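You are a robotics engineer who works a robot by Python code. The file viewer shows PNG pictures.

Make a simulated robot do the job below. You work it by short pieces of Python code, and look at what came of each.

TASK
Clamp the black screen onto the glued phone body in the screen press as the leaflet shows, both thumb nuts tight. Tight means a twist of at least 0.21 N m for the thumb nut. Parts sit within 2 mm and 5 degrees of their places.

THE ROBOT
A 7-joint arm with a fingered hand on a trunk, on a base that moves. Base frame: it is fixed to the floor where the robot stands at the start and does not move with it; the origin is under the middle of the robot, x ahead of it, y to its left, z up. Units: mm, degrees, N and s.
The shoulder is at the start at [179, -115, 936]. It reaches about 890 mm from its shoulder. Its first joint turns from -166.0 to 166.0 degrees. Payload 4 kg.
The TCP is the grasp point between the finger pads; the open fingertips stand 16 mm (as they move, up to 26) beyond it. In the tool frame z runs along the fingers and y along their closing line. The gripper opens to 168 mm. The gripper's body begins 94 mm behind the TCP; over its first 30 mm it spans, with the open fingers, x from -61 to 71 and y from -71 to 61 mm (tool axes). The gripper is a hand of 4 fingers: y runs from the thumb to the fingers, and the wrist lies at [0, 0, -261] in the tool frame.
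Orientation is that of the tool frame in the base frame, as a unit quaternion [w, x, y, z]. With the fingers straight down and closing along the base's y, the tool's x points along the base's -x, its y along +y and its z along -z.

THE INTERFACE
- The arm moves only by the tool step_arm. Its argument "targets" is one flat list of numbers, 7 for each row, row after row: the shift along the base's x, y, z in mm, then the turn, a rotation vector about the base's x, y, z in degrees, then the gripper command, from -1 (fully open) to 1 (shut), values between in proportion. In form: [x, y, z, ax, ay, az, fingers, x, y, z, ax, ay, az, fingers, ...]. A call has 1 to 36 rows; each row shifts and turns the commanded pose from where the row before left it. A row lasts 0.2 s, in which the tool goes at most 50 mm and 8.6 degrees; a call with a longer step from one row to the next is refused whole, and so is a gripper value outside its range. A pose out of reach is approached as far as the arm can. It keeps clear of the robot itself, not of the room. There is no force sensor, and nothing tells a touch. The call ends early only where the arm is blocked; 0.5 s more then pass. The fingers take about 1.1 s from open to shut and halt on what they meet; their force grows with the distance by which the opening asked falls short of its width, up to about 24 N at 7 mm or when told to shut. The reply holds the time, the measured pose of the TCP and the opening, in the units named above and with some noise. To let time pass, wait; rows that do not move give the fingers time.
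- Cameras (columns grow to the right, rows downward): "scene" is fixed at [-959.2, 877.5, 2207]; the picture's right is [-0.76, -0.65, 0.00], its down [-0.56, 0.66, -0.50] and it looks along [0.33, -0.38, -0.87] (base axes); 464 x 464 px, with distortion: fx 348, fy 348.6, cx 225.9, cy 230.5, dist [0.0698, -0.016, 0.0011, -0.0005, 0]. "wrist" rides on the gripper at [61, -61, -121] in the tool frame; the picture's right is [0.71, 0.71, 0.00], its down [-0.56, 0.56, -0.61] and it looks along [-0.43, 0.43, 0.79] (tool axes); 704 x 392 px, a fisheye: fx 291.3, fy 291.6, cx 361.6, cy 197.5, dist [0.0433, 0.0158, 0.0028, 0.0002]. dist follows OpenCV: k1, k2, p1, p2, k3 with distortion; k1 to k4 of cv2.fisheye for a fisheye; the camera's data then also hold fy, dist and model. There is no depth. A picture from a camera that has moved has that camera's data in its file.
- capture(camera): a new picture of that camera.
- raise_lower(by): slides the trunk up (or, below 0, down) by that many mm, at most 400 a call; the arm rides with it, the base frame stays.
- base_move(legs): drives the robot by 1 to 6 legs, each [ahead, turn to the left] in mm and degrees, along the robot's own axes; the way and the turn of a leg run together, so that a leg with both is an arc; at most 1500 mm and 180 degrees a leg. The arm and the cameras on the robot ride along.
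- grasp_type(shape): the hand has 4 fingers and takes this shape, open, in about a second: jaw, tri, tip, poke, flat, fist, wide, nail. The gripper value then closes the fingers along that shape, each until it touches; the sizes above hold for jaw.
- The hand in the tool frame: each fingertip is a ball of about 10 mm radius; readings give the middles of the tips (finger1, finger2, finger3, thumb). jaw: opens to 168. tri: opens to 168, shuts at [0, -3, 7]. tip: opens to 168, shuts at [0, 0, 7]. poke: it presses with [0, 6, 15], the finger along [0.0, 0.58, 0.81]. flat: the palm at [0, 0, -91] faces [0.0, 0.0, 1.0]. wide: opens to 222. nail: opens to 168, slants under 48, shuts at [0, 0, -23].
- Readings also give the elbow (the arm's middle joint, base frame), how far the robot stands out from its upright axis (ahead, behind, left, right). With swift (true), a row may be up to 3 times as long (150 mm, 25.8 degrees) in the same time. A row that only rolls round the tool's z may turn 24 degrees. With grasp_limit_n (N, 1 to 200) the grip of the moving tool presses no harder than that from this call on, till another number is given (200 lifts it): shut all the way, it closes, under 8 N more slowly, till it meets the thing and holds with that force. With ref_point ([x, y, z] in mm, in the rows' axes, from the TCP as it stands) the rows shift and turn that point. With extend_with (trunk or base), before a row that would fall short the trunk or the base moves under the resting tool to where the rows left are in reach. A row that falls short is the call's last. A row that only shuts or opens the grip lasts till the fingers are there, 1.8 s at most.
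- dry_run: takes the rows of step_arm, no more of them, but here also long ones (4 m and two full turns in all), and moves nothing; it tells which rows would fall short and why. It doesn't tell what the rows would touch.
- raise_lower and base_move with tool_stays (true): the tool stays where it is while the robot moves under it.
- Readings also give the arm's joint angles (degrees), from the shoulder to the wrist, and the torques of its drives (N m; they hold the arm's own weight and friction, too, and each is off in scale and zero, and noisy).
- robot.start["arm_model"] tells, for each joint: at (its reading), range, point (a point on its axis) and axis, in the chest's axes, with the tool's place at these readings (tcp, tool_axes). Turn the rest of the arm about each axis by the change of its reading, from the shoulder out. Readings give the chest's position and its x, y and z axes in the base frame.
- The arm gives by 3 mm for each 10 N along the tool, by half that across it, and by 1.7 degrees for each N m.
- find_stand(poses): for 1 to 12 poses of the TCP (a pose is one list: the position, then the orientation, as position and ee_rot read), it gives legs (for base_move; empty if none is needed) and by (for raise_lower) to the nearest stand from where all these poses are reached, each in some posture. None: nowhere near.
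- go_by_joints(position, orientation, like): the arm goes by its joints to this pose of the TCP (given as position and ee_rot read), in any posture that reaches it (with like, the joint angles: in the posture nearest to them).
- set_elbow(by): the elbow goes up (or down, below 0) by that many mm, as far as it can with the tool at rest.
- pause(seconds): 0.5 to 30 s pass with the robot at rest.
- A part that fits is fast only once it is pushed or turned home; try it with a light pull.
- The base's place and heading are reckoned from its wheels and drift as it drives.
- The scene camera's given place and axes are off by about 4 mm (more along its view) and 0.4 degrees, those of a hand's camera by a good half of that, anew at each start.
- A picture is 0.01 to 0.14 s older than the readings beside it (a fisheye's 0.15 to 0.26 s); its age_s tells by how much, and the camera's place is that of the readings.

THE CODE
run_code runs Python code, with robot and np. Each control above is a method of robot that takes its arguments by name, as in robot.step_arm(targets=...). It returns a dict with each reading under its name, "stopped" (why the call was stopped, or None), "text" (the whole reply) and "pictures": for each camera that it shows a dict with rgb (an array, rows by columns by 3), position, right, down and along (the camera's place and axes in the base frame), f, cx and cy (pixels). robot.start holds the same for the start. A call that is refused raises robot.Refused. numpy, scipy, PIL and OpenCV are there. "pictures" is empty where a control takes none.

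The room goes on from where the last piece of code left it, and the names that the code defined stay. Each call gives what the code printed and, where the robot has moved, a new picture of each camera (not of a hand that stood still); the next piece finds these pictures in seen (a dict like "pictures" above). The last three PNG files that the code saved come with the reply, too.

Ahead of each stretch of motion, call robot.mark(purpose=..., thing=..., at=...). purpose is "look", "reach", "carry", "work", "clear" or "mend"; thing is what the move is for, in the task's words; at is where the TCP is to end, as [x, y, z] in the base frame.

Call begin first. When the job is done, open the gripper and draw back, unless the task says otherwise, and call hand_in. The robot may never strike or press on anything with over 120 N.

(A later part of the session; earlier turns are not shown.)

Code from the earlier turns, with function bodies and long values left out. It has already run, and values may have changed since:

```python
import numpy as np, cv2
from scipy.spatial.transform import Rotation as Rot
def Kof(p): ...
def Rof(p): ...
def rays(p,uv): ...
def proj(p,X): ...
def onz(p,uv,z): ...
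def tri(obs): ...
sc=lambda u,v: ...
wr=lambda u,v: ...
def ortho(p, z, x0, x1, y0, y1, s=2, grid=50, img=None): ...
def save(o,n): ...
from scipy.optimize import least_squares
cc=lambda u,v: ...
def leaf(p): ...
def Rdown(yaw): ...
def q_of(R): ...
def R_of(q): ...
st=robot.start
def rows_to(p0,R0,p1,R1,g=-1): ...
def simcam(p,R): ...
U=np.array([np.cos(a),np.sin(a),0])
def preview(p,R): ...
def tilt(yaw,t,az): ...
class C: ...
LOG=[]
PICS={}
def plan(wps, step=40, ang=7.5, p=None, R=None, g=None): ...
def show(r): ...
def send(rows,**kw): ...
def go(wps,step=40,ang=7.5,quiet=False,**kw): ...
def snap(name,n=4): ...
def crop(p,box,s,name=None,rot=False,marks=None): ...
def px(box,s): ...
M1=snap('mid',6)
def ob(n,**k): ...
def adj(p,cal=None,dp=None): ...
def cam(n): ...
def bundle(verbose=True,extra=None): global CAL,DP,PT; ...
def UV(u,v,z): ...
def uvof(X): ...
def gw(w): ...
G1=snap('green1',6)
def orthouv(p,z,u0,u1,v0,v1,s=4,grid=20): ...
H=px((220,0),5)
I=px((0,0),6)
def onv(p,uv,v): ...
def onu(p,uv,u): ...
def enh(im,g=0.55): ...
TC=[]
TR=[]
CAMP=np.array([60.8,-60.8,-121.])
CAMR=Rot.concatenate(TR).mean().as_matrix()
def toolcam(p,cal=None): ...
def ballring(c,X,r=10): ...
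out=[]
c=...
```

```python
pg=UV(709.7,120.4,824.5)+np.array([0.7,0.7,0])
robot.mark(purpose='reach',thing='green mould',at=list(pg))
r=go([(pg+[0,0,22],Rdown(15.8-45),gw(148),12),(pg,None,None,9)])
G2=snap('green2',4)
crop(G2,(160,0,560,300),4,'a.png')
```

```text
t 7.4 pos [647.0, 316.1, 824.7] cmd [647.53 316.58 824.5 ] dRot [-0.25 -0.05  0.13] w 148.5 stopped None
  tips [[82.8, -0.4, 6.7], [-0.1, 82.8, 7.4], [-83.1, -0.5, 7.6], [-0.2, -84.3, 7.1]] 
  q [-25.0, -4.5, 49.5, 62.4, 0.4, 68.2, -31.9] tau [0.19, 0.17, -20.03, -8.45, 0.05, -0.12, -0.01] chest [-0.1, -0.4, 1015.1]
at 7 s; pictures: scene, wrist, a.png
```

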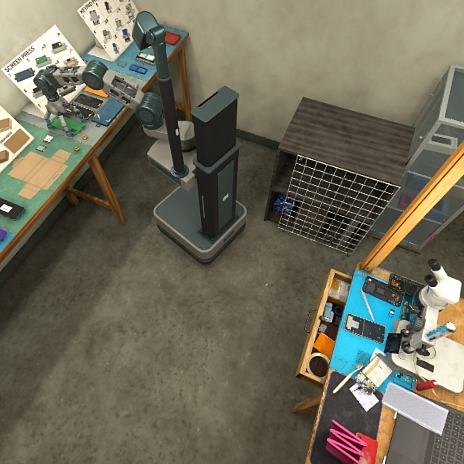

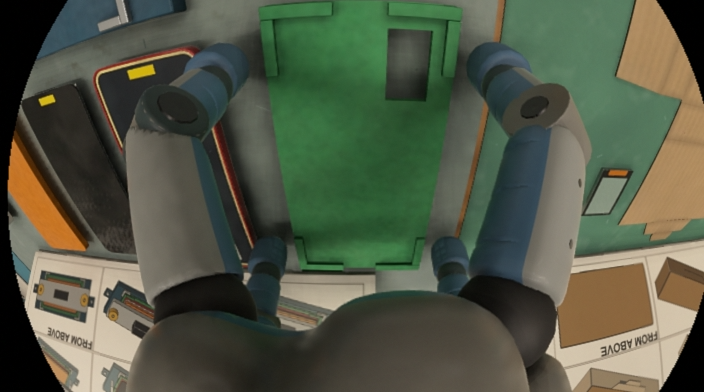

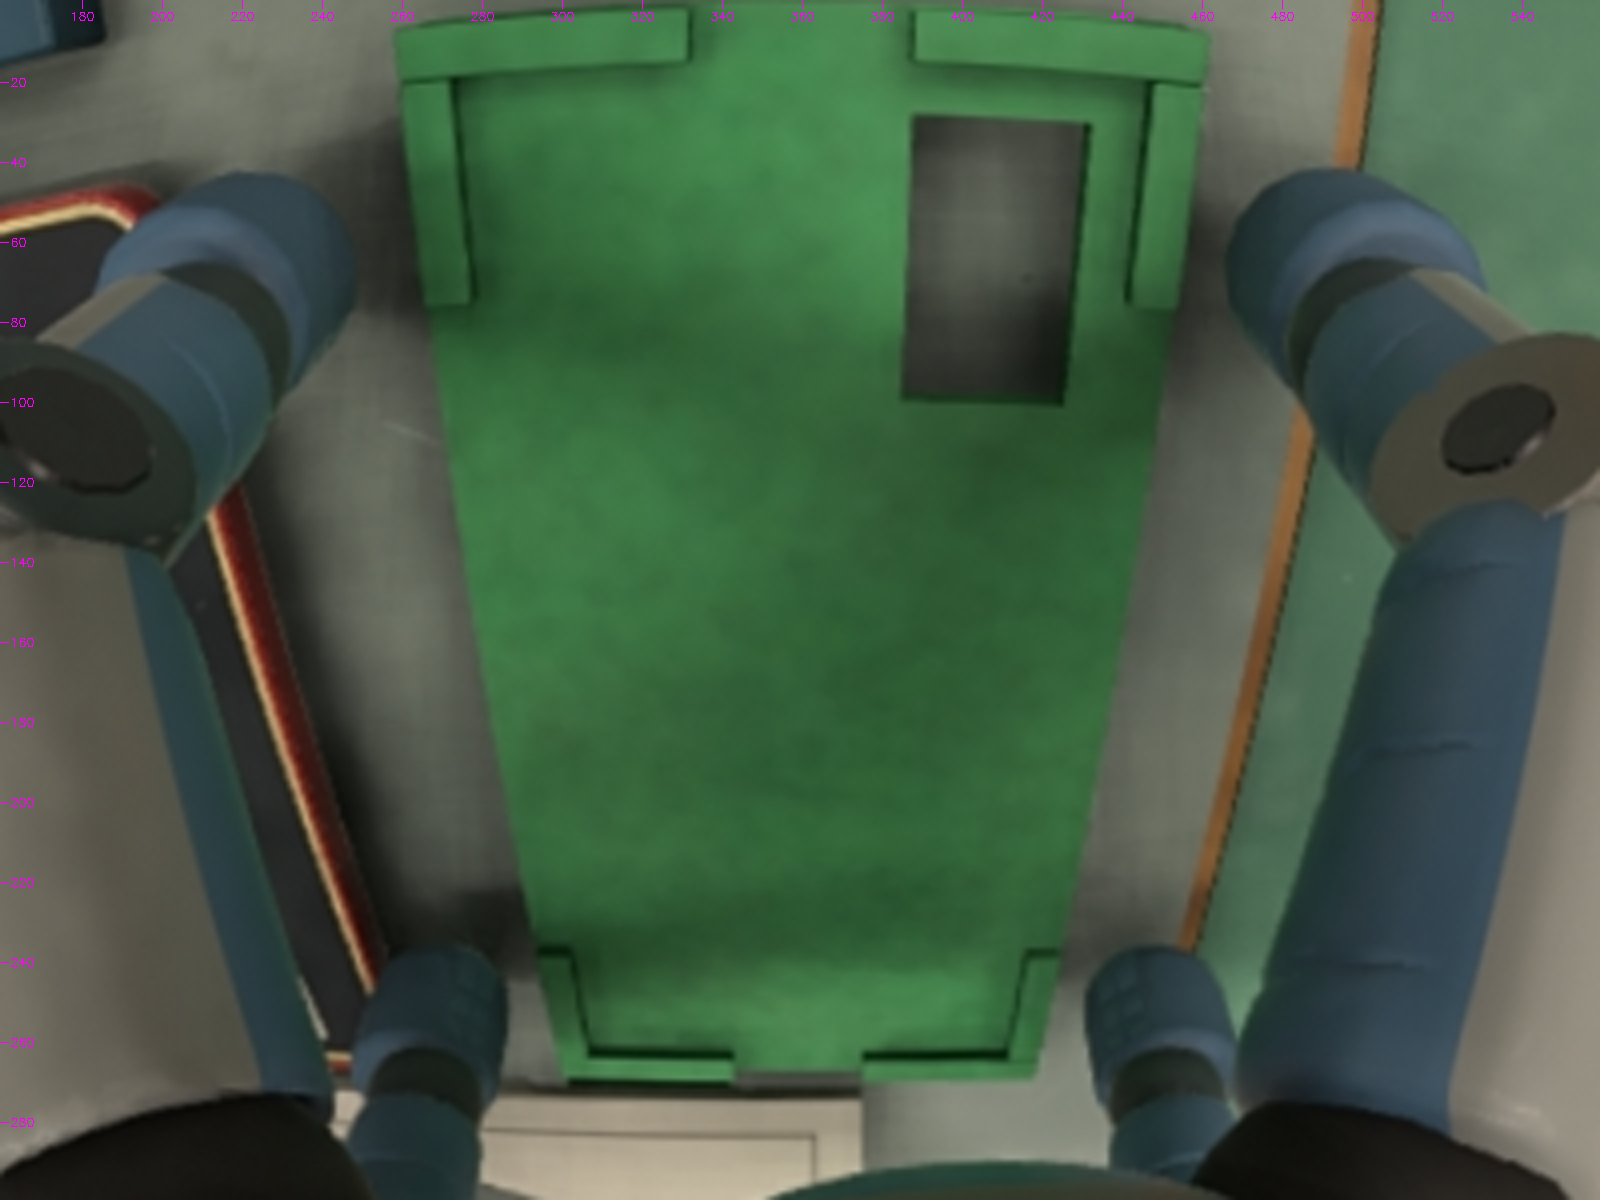

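```python
K=px((160,0),4)
ob('green near L',green2=K(1211,33)); ob('green near R',green2=K(394,31)); ob('green far L',green2=K(1034,1078)); ob('green far R',green2=K(567,1081))
ob('hole a',green2=K(913,114)); ob('hole b',green2=K(1091,123)); ob('hole c',green2=K(1063,406)); ob('hole d',green2=K(901,400))
ob('gg1',green2=K(425,305),green1=H(361,340)); ob('gg2',green2=K(1177,309),green1=H(1079,349)); ob('gg3',green2=K(734,1062),green1=H(636,1150)); ob('gg4',green2=K(863,1062),green1=H(775,1155))
ob('leaf BL',green2=K(862,1097))
def blob(p,uv,rad=14,kind='yellow'):
    x,y=np.round(uv).astype(int); y0=max(0,y-rad); x0=max(0,x-rad); im=p['rgb'][y0:y+rad+1,x0:x+rad+1].astype(float)
    f=(im[...,0]+im[...,1])/2-im[...,2] if kind=='yellow' else im.mean(2)
    if kind=='dark': f=-f
    m=f[y-y0-1:y-y0+2,x-x0-1:x-x0+2].mean(); b=np.percentile(f,25); w=np.clip((f-b)/(m-b),0,1)
    from scipy import ndimage as ni
    lab,_=ni.label(w>.5); mk=ni.binary_dilation(lab==lab[y-y0,x-x0],iterations=1); w=w*mk
    yy,xx=np.mgrid[:w.shape[0],:w.shape[1]]; return (x0+(w*xx).sum()/w.sum(),y0+(w*yy).sum()/w.sum())
for n in('body yellow','scr yellow'):
    uv=blob(G2,proj(cam('green2'),PT[n])[0],18); print(uv); ob(n,green2=uv)
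ob('scratch',green2=K(401,430),green1=H(315,465))
bundle()
crop(G2,(0,0,240,260),5,'a.png');crop(G2,(560,0,704,260),5,'b.png')
```

```text
(np.float64(140.8133176170273), np.float64(71.54794266476802))
(np.float64(46.565130572339925), np.float64(99.8254943826376))
CAL [ 0.2  -0.12 -0.06  1.11  1.93 -2.41] sd [0.13 0.11 0.14 1.77 1.28 1.23]
green1 [-0.04  0.15  0.08 -0.38 -0.22 -0.79]
green2 [-0.08  0.03  0.05  0.43 -0.32 -0.05]
leaf [ 0.06  0.05 -0.05 -0.38  0.27 -0.14]
mid [ 0.23 -0.3  -0.03  0.43  0.31  0.84]
start [-0.01 -0.05 -0.   -0.08 -0.03  0.16]
body yellow [617.23 190.86 817.3 ] uv [646.01   8.83] sdz 1.4 {'leaf': 0.3, 'start': 0.3, 'mid': 0.2, 'green1': 0.2, 'green2': 0.3}
grey a [722.46 199.91 820.52] uv [749.51 -12.2 ] sdz 3.7 {'leaf': 0.4, 'start': 0.5, 'mid': 0.1}
grey b [711.74 242.81 817.44] uv [751.34  31.98] sdz 1.5 {'leaf': 0.4, 'start': 0.4, 'mid': 0.4, 'green1': 0.1}
grey c [743.98 253.49 818.7 ] uv [785.28  33.12] sdz 1.6 {'leaf': 0.2, 'start': 0.8, 'mid': 0.3, 'green1': 0.0}
grey d [756.64 210.23 819.25] uv [785.21 -11.95] sdz 4.1 {'leaf': 0.3, 'start': 0.2, 'mid': 0.1}
green near L [554.42 335.29 817.4 ] uv [626.53 165.11] sdz 1.5 {'leaf': 0.1, 'start': 0.2, 'green1': 0.3, 'green2': 0.3}
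green far R [739.57 298.2  818.78] uv [793.67  77.26] sdz 1.6 {'leaf': 0.9, 'start': 0.9, 'green1': 0.5, 'green2': 0.6}
hole a [573.57 308.01 817.5 ] uv [637.19 133.53] sdz 1.5 {'leaf': 0.2, 'start': 0.8, 'green1': 0.3, 'green2': 0.2}
hole b [568.43 327.27 814.76] uv [637.71 153.47] sdz 1.5 {'leaf': 0.5, 'start': 0.3, 'green1': 0.4, 'green2': 0.2}
leaf BL [743.92 356.86 806.51] uv [814.41 132.3 ] sdz 1.8 {'leaf': 0.5, 'start': 0.4, 'green1': 0.3, 'green2': 0.1}
key red [644.97 468.36 810.31] uv [750.96 267.21] sdz 4.0 {'leaf': 0.1, 'start': 0.1}
orange lcd [598.55 503.23 805.12] uv [716.28 313.76] sdz 3.0 {'leaf': 0.1, 'start': 0.1, 'mid': 0.2}
card [475.12 423.23 805.52] uv [575.28 271.86] sdz 2.2 {'leaf': 0.2, 'start': 0.2, 'mid': 0.3}
nut2 [473.88 391.71 816.2 ] uv [565.2  241.97] sdz 2.1 {'leaf': 0.2, 'start': 0.1, 'mid': 0.2}
scr yellow [647.6  100.   812.04] uv [649.48 -86.91] sdz 1.5 {'mid': 0.2, 'start': 0.2, 'green1': 0.1, 'green2': 0.1}
studL [541.87 179.25 861.29] uv [570.43  18.97] sdz 2.0 {'mid': 0.0, 'start': 0.1}
studR [599.85  -9.23 860.93] uv [ 572.84 -178.22] sdz 1.7 {'mid': 0.1, 'start': 0.1}
boltL [533.57 206.41 806.66] uv [570.14  47.37] sdz 2.2 {'mid': 0.1, 'start': 0.3}
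earL1 [519.7  212.29 804.34] uv [558.49  56.92] sdz 2.2 {'mid': 0.1, 'start': 0.1}
earL2 [542.11 218.98 804.42] uv [581.88  57.01] sdz 2.3 {'mid': 0.1, 'start': 0.2}
base farL [585.52 209.13 815.34] uv [620.75  35.31] sdz 1.4 {'mid': 0.1, 'start': 0.6, 'green1': 0.3}
base nearR [556.41 -38.61 815.39] uv [ 522.87 -194.14] sdz 1.8 {'mid': 0.0, 'start': 0.0}
g farL end [572.13 177.06 820.45] uv [598.84   8.32] sdz 2.3 {'mid': 0.1, 'start': 0.2}
g farL end2 [595.49 165.42 819.75] uv [617.96  -9.44] sdz 1.4 {'mid': 0.2, 'start': 0.3, 'green1': 0.1}
g nearL end [517.73 160.83 819.22] uv [542.07   8.11] sdz 2.0 {'mid': 0.0, 'start': 0.0}
g nearR end2 [546.75   4.47 818.54] uv [ 525.77 -150.08] sdz 1.8 {'mid': 0.0, 'start': 0.0}
g nearR c [550.96 -16.17 818.42] uv [ 523.98 -171.07] sdz 1.8 {'mid': 0.2, 'start': 0.4}
nut1 [509.08 312.2  816.75] uv [576.51 155.76] sdz 2.2 {'mid': 0.0, 'start': 0.0}
card2 [544.   445.57 804.33] uv [647.67 273.85] sdz 1.9 {'mid': 0.2, 'leaf': 0.5, 'green1': 0.3}
card3 [527.4  516.07 806.59] uv [651.65 346.16] sdz 2.2 {'mid': 0.2, 'leaf': 0.2, 'green1': 0.0}
card4 [639.66 553.21 805.74] uv [769.83 350.1 ] sdz 4.1 {'mid': 0.1, 'leaf': 0.0, 'green1': 0.0}
mat gap [436.61 328.17 799.52] uv [511.5  191.54] sdz 2.1 {'mid': 0.1, 'start': 0.2}
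bar nearR [ 612.87 -166.27  819.02] uv [ 540.99 -332.54] sdz 2.0 {'mid': 0.0, 'start': 0.0}
hdl farR [ 739.79 -100.96  841.54] uv [ 681.18 -305.73] sdz 2.9 {'mid': 0.2, 'leaf': 0.2}
hdl farL [736.8  -85.13 838.35] uv [ 682.79 -289.7 ] sdz 2.9 {'mid': 0.1, 'leaf': 0.1}
hdl farLb [735.61 -84.51 822.4 ] uv [ 681.82 -288.76] sdz 3.1 {'mid': 0.0, 'leaf': 0.0}
scr hl1 [654.25  66.78 809.14] uv [ 646.49 -120.66] sdz 2.3 {'mid': 0.2, 'start': 0.3}
scr hl2 [633.92 130.71 810.41] uv [645.03 -53.59] sdz 1.5 {'green1': 0.0, 'mid': 0.0}
hole c [600.65 336.23 815.59] uv [671.14 152.96] sdz 2.0 {'green1': 0.4, 'start': 0.1, 'green2': 0.3}
hole d [605.74 317.09 816.59] uv [670.62 133.16] sdz 1.9 {'green1': 0.2, 'start': 0.4, 'green2': 0.1}
green near R [577.89 252.16 818.12] uv [625.58  78.74] sdz 1.4 {'green1': 0.2, 'mid': 0.2, 'start': 0.7, 'green2': 0.1}
green far L [718.81 382.41 815.67] uv [797.54 163.9 ] sdz 2.4 {'green1': 0.3, 'start': 0.3, 'green2': 0.3}
card5 [589.16 719.33 804.63] uv [768.28 523.72] sdz 6.0 {'green1': 0.1, 'mid': 0.2}
g farL c [591.23 185.93 819.73] uv [619.67  11.43] sdz 1.5 {'green1': 0.1, 'mid': 0.1}
orange farL [800.7   83.75 817.78] uv [ 791.77 -145.73] sdz 1.7 {'green1': 0.0, 'leaf': 0.1}
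orange farR [824.03  20.25 816.15] uv [ 796.22 -213.23] sdz 1.7 {'green1': 0.0, 'leaf': 0.0}
gg1 [607.48 261.12 819.84] uv [656.49  78.98] sdz 3.3 {'green2': 0.3, 'green1': 0.5}
gg2 [584.07 342.3  821.61] uv [656.95 163.46] sdz 4.3 {'green2': 0.1, 'green1': 0.1}
gg3 [725.92 326.64 818.23] uv [788.61 108.39] sdz 2.7 {'green2': 0.1, 'green1': 0.1}
gg4 [723.73 350.25 814.61] uv [793.17 131.66] sdz 2.9 {'green2': 0.1, 'green1': 0.1}
scratch [631.57 255.21 801.27] uv [677.93  66.51] sdz 3.5 {'green2': 0.1, 'green1': 0.2}
at 7 s; pictures: a.png, b.png
```

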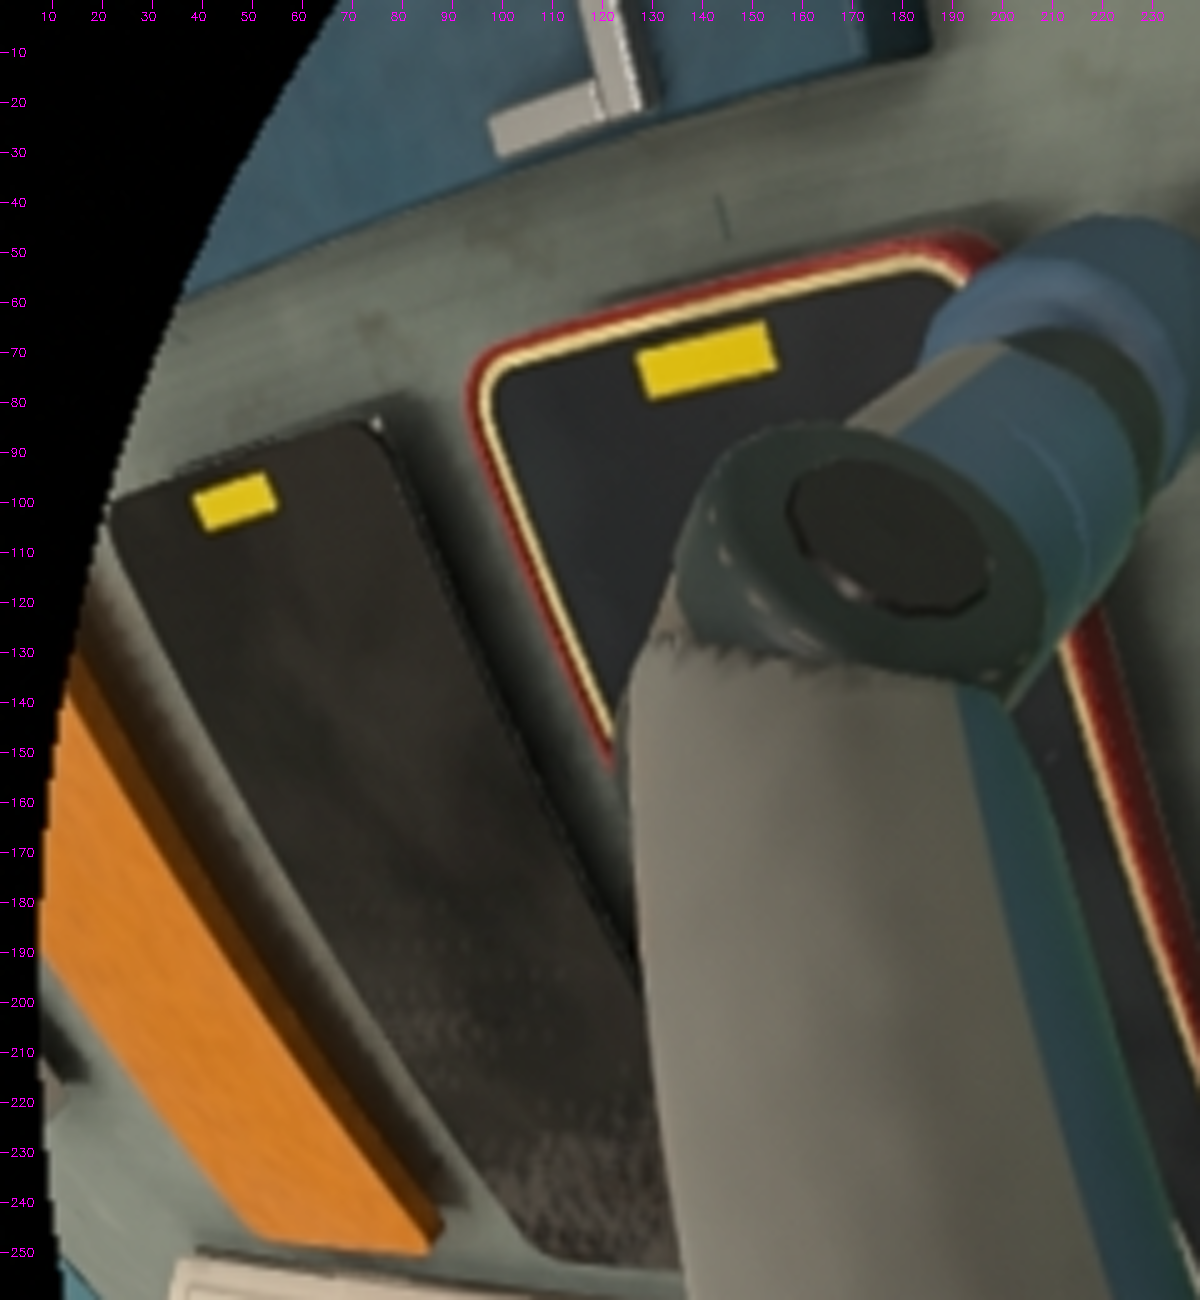

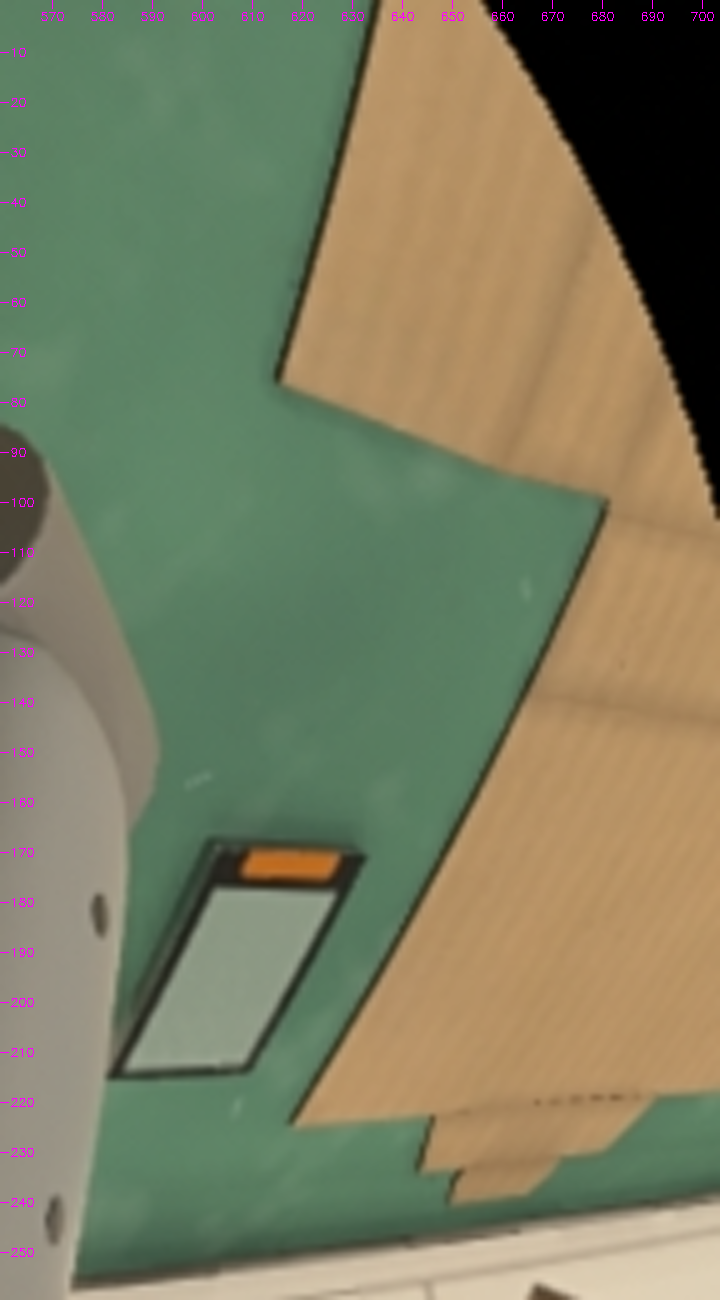

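```python
r=go([(None,None,gw(112))],grasp_limit_n=12)
G3=snap('green3',4)
crop(G3,(160,0,560,300),4,'a.png')
```

```text
t 8.7 pos [646.3, 315.9, 826.9] cmd [647.53 316.58 824.5 ] dRot [-0.08  0.14  0.24] w 113.5 stopped None
  tips [[63.2, 0.1, 7.3], [0.4, 70.8, 7.6], [-70.5, 0.0, 7.0], [0.7, -63.4, 6.6]] 
  q [-25.0, -4.4, 49.5, 61.8, 0.1, 68.9, -31.7] tau [0.68, 1.62, -16.47, -6.87, 0.19, -0.29, -0.03] chest [-0.3, -0.5, 1015.2]
at 9 s; pictures: scene, wrist, a.png
```

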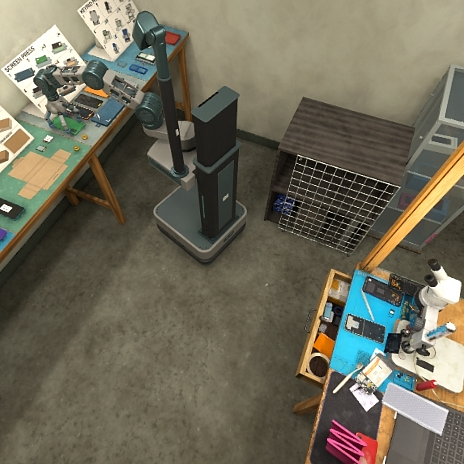

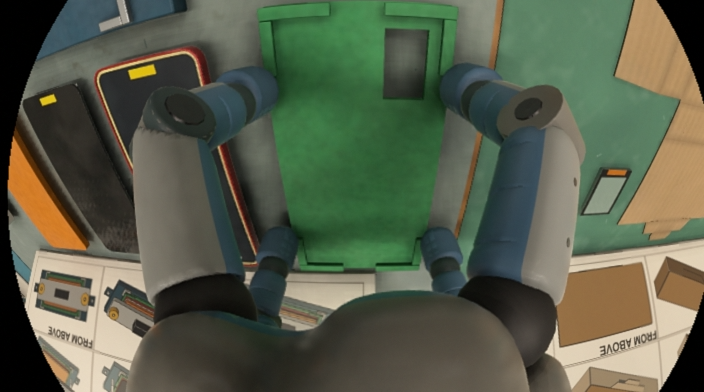

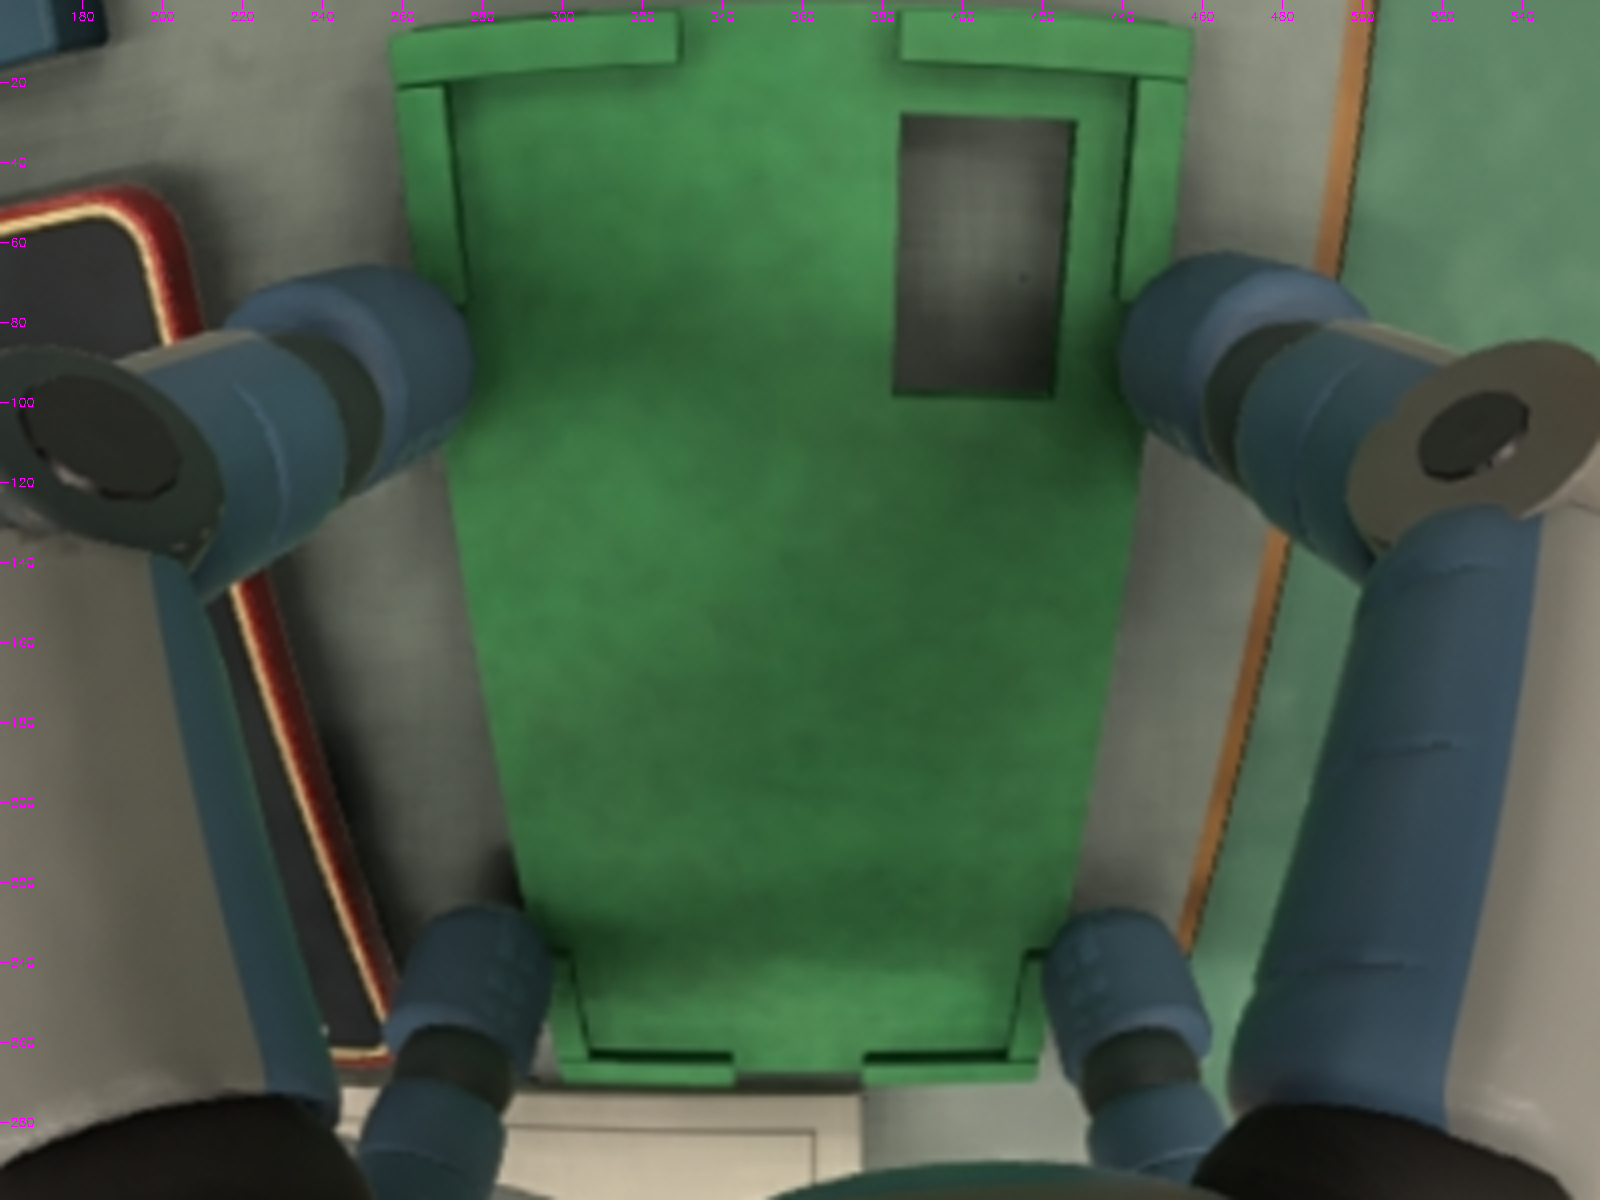

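```python
robot.mark(purpose='mend',thing='green mould',at=list(C.p-[0,0,6]))
r=go([(None,None,gw(148))])
t0=None
r=go([(C.p-[0,0,4],None,None)])
```

```text
t 10.1 pos [649.8, 315.7, 825.7] cmd [647.53 316.58 824.5 ] dRot [-0.25 -0.05  0.24] w 147.7 stopped None
  tips [[84.3, -0.5, 6.0], [0.5, 83.9, 7.6], [-83.8, -0.5, 6.7], [-0.8, -84.3, 7.3]] 
  q [-25.0, -4.5, 49.5, 62.3, 0.4, 68.2, -31.9] tau [-0.07, 0.53, -19.97, -8.4, 0.17, -0.11, -0.06] chest [0.1, -0.3, 1015.1]
t 10.6 pos [647.9, 314.4, 822.1] cmd [647.53 316.58 820.5 ] dRot [-0.25 -0.05  0.24] w 147.6 stopped None
  tips [[84.3, -0.5, 6.0], [-0.2, 83.0, 7.5], [-83.8, -0.5, 6.7], [0.5, -83.4, 5.9]] 
  q [-24.9, -4.5, 49.5, 63.0, 0.4, 67.6, -31.9] tau [0.23, 0.39, -19.91, -8.13, -0.08, -0.08, -0.01] chest [0.0, -0.4, 1015.1]
at 11 s; pictures: scene, wrist
```

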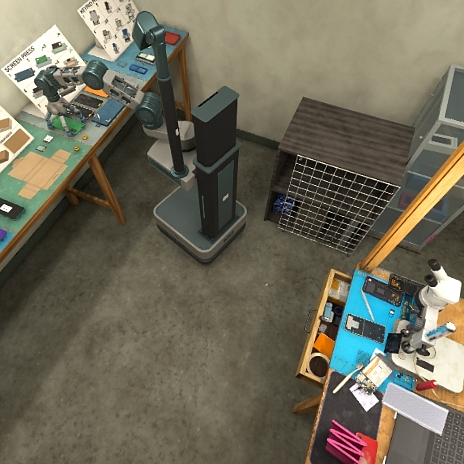

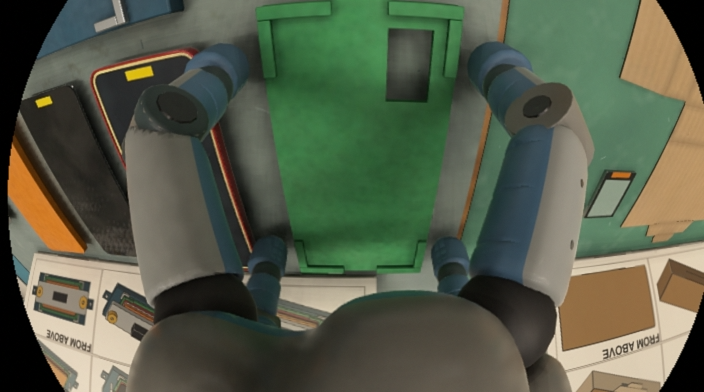

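```python
r=go([(C.p-[0,0,3],None,None)])
```

```text
t 11.2 pos [647.5, 315.0, 817.4] cmd [647.53 316.58 817.5 ] dRot [-0.25 -0.05  0.24] w 147.6 stopped None
  tips [[84.3, -0.5, 6.0], [-0.2, 83.0, 7.5], [-83.8, -0.5, 6.7], [0.5, -83.4, 5.9]] 
  q [-24.9, -4.5, 49.8, 63.2, 0.4, 67.1, -31.9] tau [0.2, 0.49, -19.57, -8.21, 0.03, -0.18, -0.04] chest [0.0, -0.4, 1015.1]
at 11 s; pictures: scene, wrist
```

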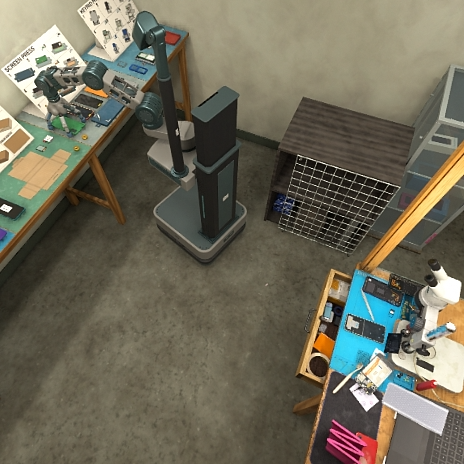

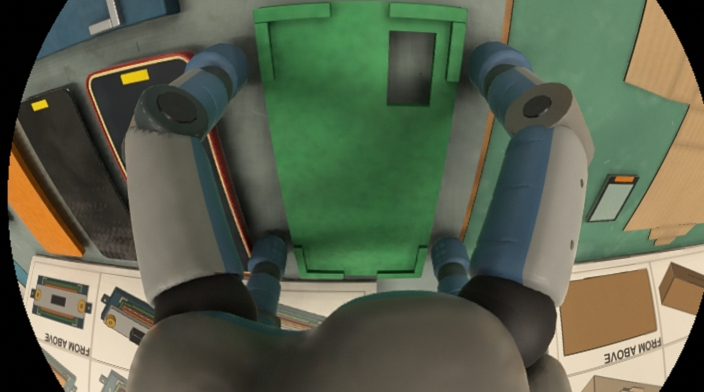

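```python
snap('green4',3)
r=go([(C.p-[0,0,2.5],None,None)])
```

```text
t 11.6 pos [647.9, 316.2, 815.1] cmd [647.53 316.58 815.  ] dRot [-0.25 -0.05  0.24] w 147.6 stopped None
  tips [[84.3, -0.5, 6.0], [0.2, 84.4, 7.0], [-83.8, -0.5, 6.7], [0.5, -82.8, 6.5]] 
  q [-24.9, -4.6, 50.0, 63.3, 0.4, 66.8, -31.9] tau [0.19, 0.25, -19.23, -7.49, 0.05, -0.15, -0.03] chest [0.0, -0.3, 1015.1]
at 12 s; pictures: scene, wrist
```

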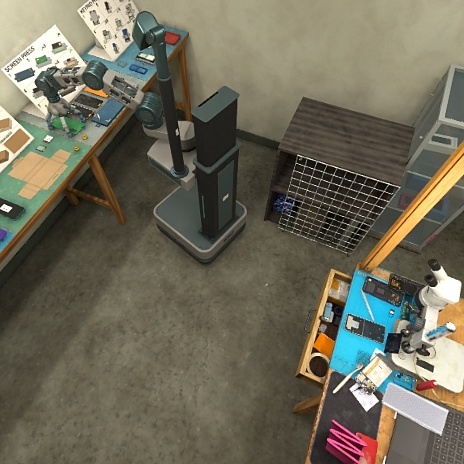

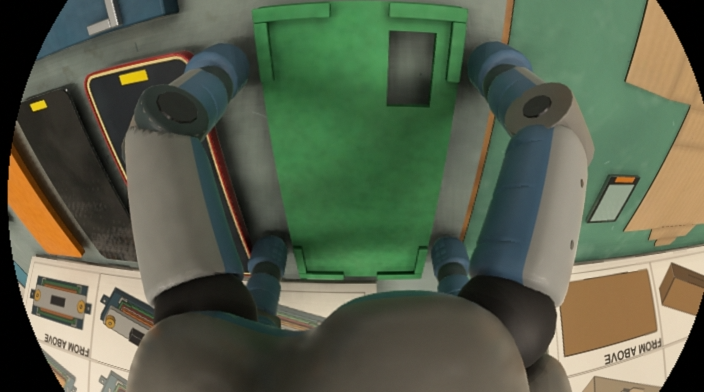

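```python
snap('green5',3)
def track(pa,pb,pts,win=15):
    a=cv2.cvtColor(pa['rgb'],cv2.COLOR_RGB2GRAY).astype(np.float32); b=cv2.cvtColor(pb['rgb'],cv2.COLOR_RGB2GRAY).astype(np.float32)
    b*=a.mean()/b.mean()
    q,s,e=cv2.calcOpticalFlowPyrLK(np.clip(a*1.4,0,255).astype(np.uint8),np.clip(b*1.4,0,255).astype(np.uint8),np.float32(pts).reshape(-1,1,2),None,winSize=(win,win),maxLevel=2,criteria=(3,50,0.001))
    return q.reshape(-1,2)
names=['body yellow','scr yellow','orange lcd','card2','card3','card4','base farL','g farL c','g farL end2','hole a','hole b','hole c','hole d','gg3','gg4']
X=np.array([PT[n] for n in names]); c2=cam('green2'); uv2=proj(c2,X)
def posefit(c,X,uv):
    r=least_squares(lambda d:(proj(adj(c,np.zeros(6),d),X)-uv).ravel(),np.zeros(6),loss='soft_l1',f_scale=.3); return r.x,np.abs(r.fun).mean()
for k in('green3','green4','green5'):
    q=track(G2,PICS[k],uv2); print(k,*posefit(c2,X,q),PICS[k]['position']-G2['position'])
AM=st['arm_model']
def fk(q,chest=(0,-0.4,1015.1),jac=False):
    R=Rot.identity(); t=np.zeros(3); ax=[];pt=[]
    for i in range(7):
        a_=R.apply(AM['axis'][i]); p_=R.apply(AM['point'][i])+t; ax.append(a_);pt.append(p_)
        Ri=Rot.from_rotvec(a_/np.linalg.norm(a_)*(q[i]-AM['at'][i]),degrees=True); R=Ri*R; t=Ri.apply(t-p_)+p_
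    P_=R.apply(AM['tcp'])+t
    if jac: return np.array([np.r_[np.cross(a_,P_-p_)/1000,a_] for a_,p_ in zip(ax,pt)])
    return P_+chest, R*Rot.from_matrix(np.array(AM['tool_axes']).T)
for r in LOG: print(r['position'],fk(r['joint angles'])[0])
print(fk(LOG[-1]['joint angles'],jac=True))
```

```text
green3 [-0.24  0.56 -0.08  1.03  1.42  1.46] 0.3837081841390149 [0.  0.1 3.1]
green4 [-0.15  0.16 -0.07  0.08  0.2  -6.91] 1.9905022111655484 [-1.1 -0.6 -6.5]
green5 [-0.12  0.16 -0.06  0.11  0.23 -7.79] 2.470116751887405 [-0.5 -0.9 -9.2]
[599.2, 114.6, 1035.3] [ 599.26  114.59 1034.86]
[589.4, 149.7, 934.2] [589.61 149.18 933.71]
[643.0, 313.7, 868.1] [643.27 313.14 868.81]
[647.0, 316.1, 824.7] [647.49 315.6  823.92]
[646.3, 315.9, 826.9] [647.74 315.77 826.84]
[649.8, 315.7, 825.7] [648.   315.88 824.4 ]
[647.9, 314.4, 822.1] [647.37 314.17 821.  ]
[647.5, 315.0, 817.4] [647.43 314.19 817.4 ]
[647.9, 316.2, 815.1] [647.08 314.98 815.17]
[[ 0.32 -0.59  0.    0.    0.   -1.  ]
 [ 0.25 -0.44  0.    0.    0.   -1.  ]
 [-0.17 -0.1  -0.5  -0.49  0.87  0.  ]
 [-0.3  -0.17 -0.28 -0.49  0.87 -0.  ]
 [ 0.09 -0.16  0.   -0.34 -0.19 -0.92]
 [-0.23 -0.13  0.   -0.49  0.87 -0.  ]
 [-0.    0.   -0.   -0.   -0.   -1.  ]]
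at 12 s; pictures: none, as the robot has not moved
```

```python
p=C.p.copy(); p[2]=819.2
robot.mark(purpose='reach',thing='green mould',at=list(p))
r=go([(p,None,None)],quiet=True)
r=go([(None,None,gw(116))],grasp_limit_n=12)
G6=snap('green6',4)
crop(G6,(160,0,560,300),4,'a.png')
```

```text
t 13.1 pos [647.8, 315.3, 817.9] cmd [647.53 316.58 819.2 ] dRot [-0.25 -0.05  0.24] w 123.8 stopped None
  tips [[72.2, -0.7, 7.4], [0.9, 71.5, 7.0], [-72.5, 0.3, 7.4], [0.0, -70.7, 7.0]] 
  q [-24.9, -4.6, 49.8, 63.0, 0.4, 67.2, -31.9] tau [0.08, 0.72, -19.86, -8.21, -0.06, -0.15, 0.02] chest [0.1, -0.3, 1015.1]
at 13 s; pictures: scene, wrist, a.png
```

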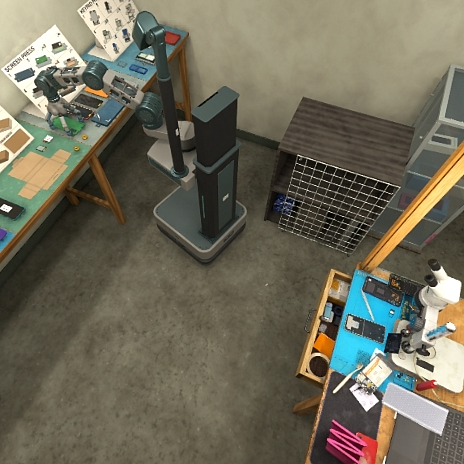

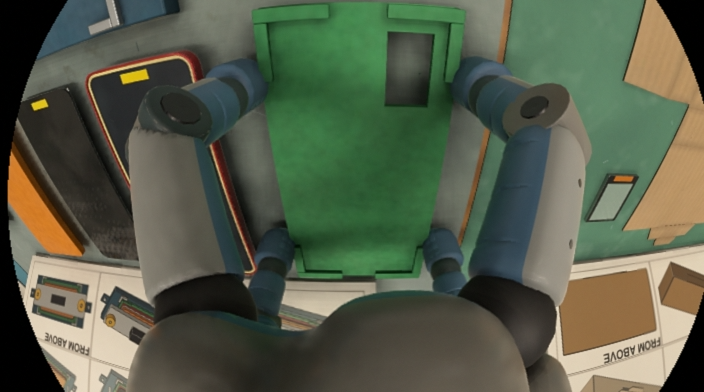

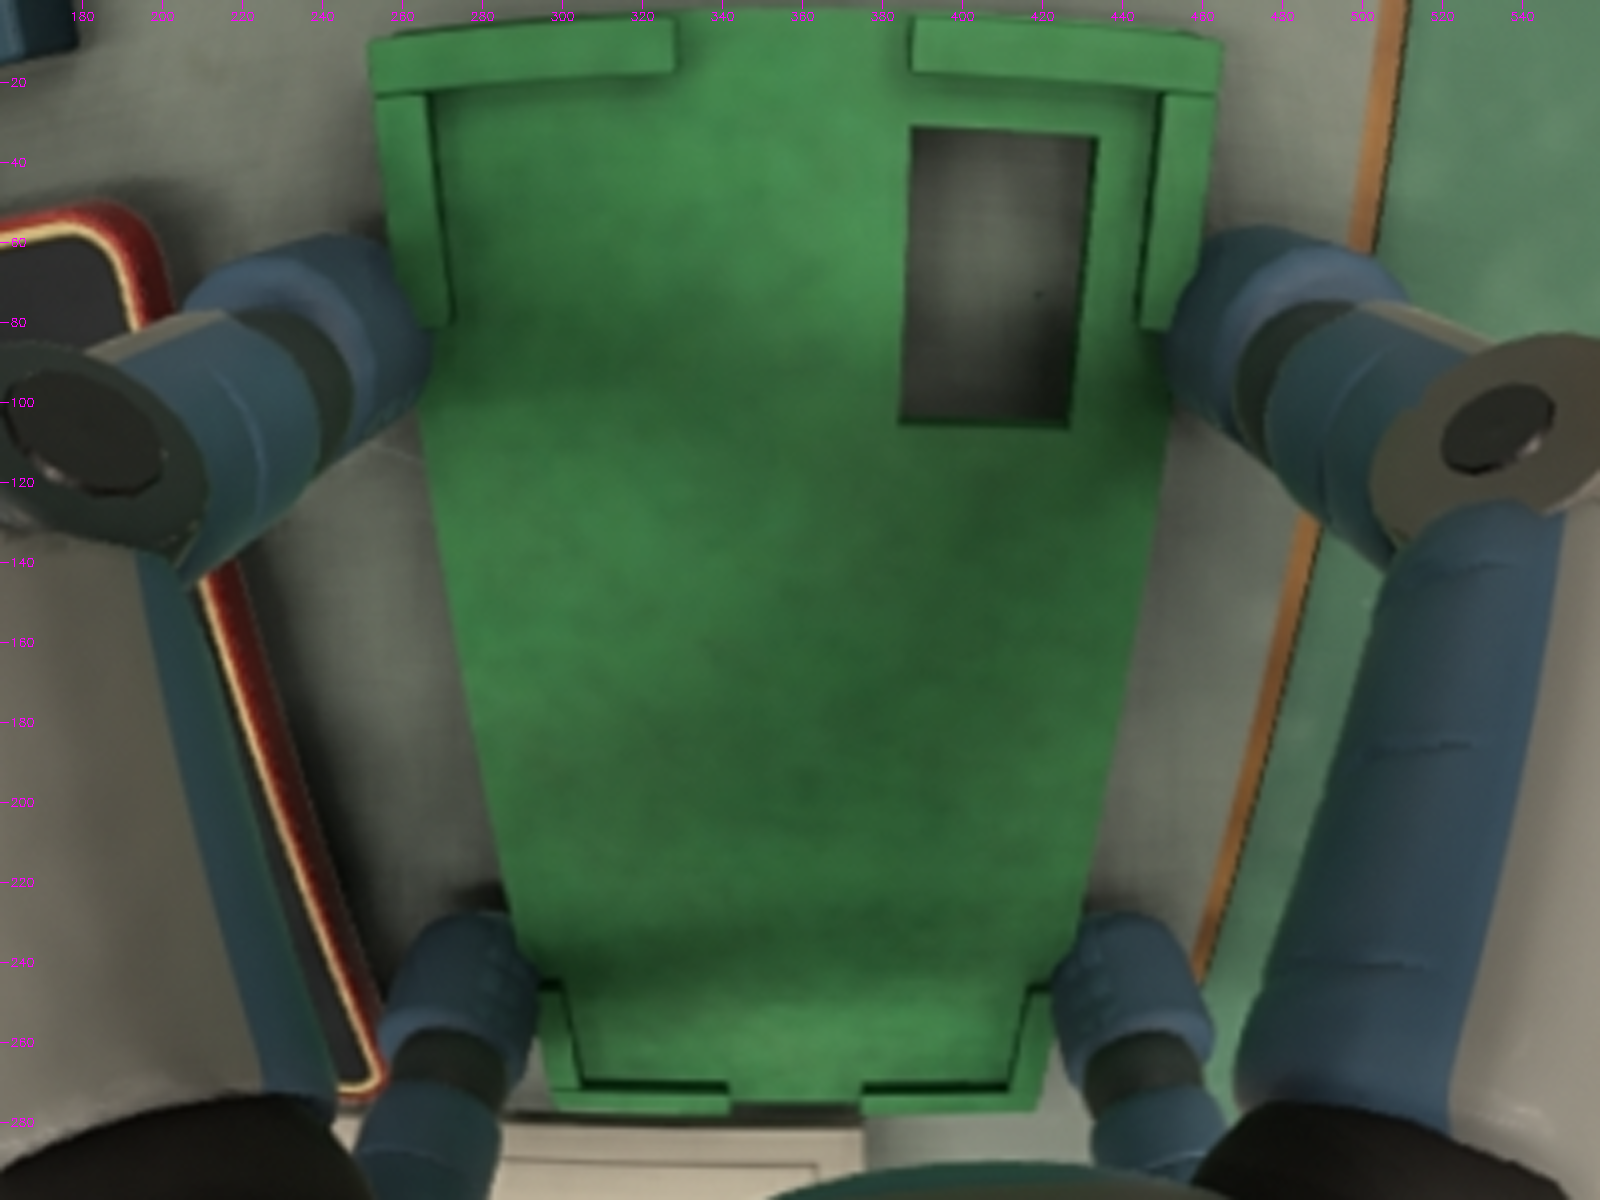

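```python
robot.mark(purpose='carry',thing='green mould',at=list(UV(571.5,-80,850)))
r=go([(C.p+[0,0,16],None,None,8),(C.p+[0,0,45]-U*6,None,None,15)])
G7=snap('green7',4)
crop(G7,(160,0,560,300),4,'a.png')
```

```text
t 14.4 pos [639.6, 315.0, 863.1] cmd [641.78 314.89 864.2 ] dRot [-0.25 -0.05  0.24] w 123.7 stopped None
  tips [[72.2, -0.7, 7.4], [0.9, 71.5, 7.0], [-72.5, 0.3, 7.4], [0.0, -70.7, 7.0]] 
  q [-25.0, -4.8, 45.0, 62.4, 0.6, 72.7, -31.7] tau [-0.09, 0.42, -19.41, -9.09, -0.09, 0.01, 0.01] chest [0.2, -0.3, 1015.1]
at 14 s; pictures: scene, wrist, a.png
```

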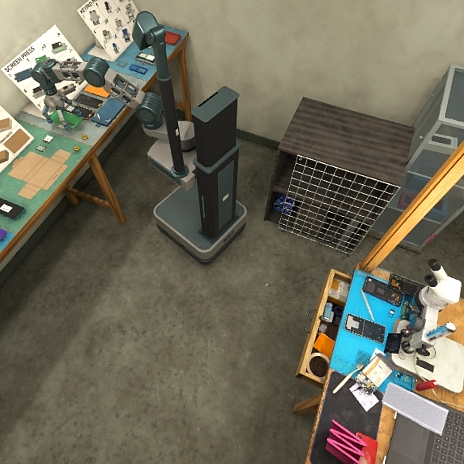

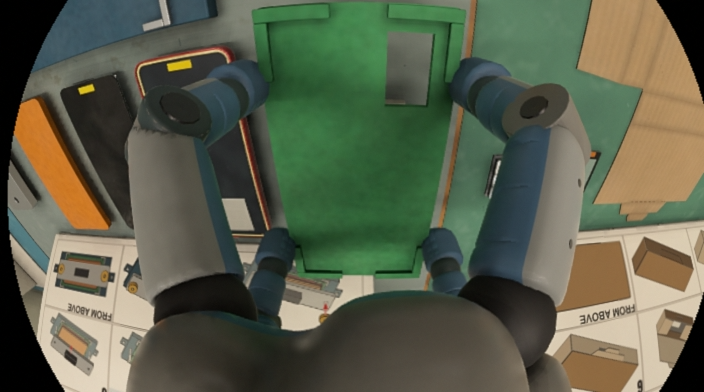

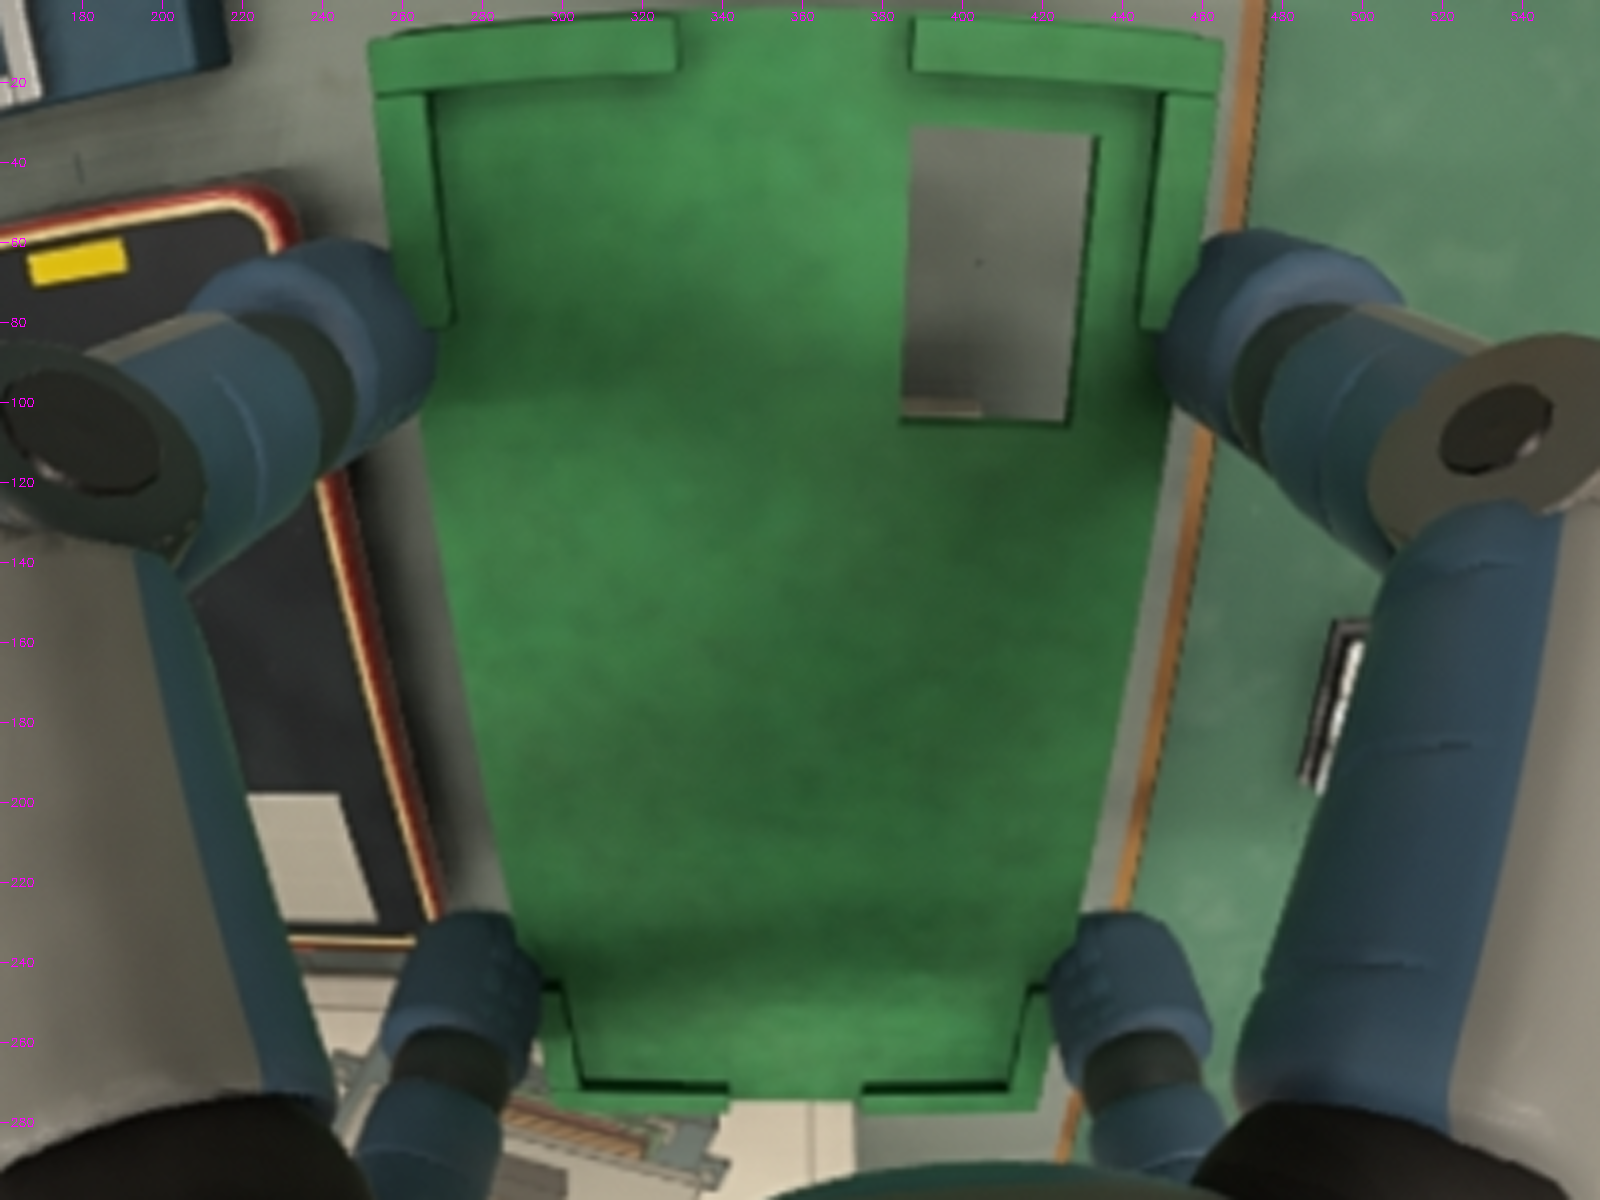

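```python
zc=CAMR[:,2]
ex=lambda X,cal: np.array([(cal[3:]@zc)/0.3,(X['base farL'][2]-812.2)/0.5])
bundle(False,ex)
for n in PT: 
    if n.startswith(('g ','stud','base','green','body','scr','nut','hole')): print(n,uvof(PT[n]))
# mould in the tool frame
ct=toolcam(G7)
zt=818-815.0
pts=onz(ct,[K(368,43),K(1223,42),K(1039,1109),K(551,1108)],zt)
print(pts,pts.mean(0),[np.linalg.norm(pts[i]-pts[(i+1)%4]) for i in range(4)])
d=(pts[2]+pts[3]-pts[0]-pts[1]); print(np.degrees(np.arctan2(d[1],d[0])))
```

```text
CAL [ 0.14 -0.16 -0.02  0.72 -0.08 -0.21] sd [0.12 0.11 0.13 1.71 0.91 0.73]
body yellow [645.86   8.52 814.38]
green near L [626.25 164.67 814.53]
green far R [793.36  77.05 815.75]
hole a [636.93 133.13 814.62]
hole b [637.42 153.05 811.88]
nut2 [564.87 241.43 813.33]
scr yellow [649.43 -87.23 809.06]
studL [570.29  18.58 858.35]
studR [ 572.87 -178.56  858.04]
base farL [620.6   34.93 812.3 ]
base nearR [ 522.91 -194.54  812.53]
g farL end [598.7    7.96 817.5 ]
g farL end2 [617.85  -9.79 816.79]
g nearL end [541.94   7.7  816.29]
g nearR end2 [ 525.78 -150.48  815.66]
g nearR c [ 524.   -171.47  815.55]
nut1 [576.24 155.33 813.78]
scr hl1 [ 646.45 -120.97  806.21]
scr hl2 [644.95 -53.92 807.43]
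hole c [670.85 152.6  812.6 ]
hole d [670.35 132.8  813.61]
green near R [625.37  78.36 815.18]
green far L [797.17 163.64 812.62]
g farL c [619.53  11.08 816.77]
scratch [677.69  66.2  798.34]
[[ 29.35 -90.49   3.  ]
 [ 90.04 -29.64   3.  ]
 [-28.46  88.78   3.  ]
 [-90.16  26.73   3.  ]] [ 0.19 -1.15  3.  ] [np.float64(85.9428329500861), np.float64(167.52289715484108), np.float64(87.50430463567815), np.float64(167.40240044578522)]
135.2892886579781
at 14 s; pictures: none, as the robot has not moved
```

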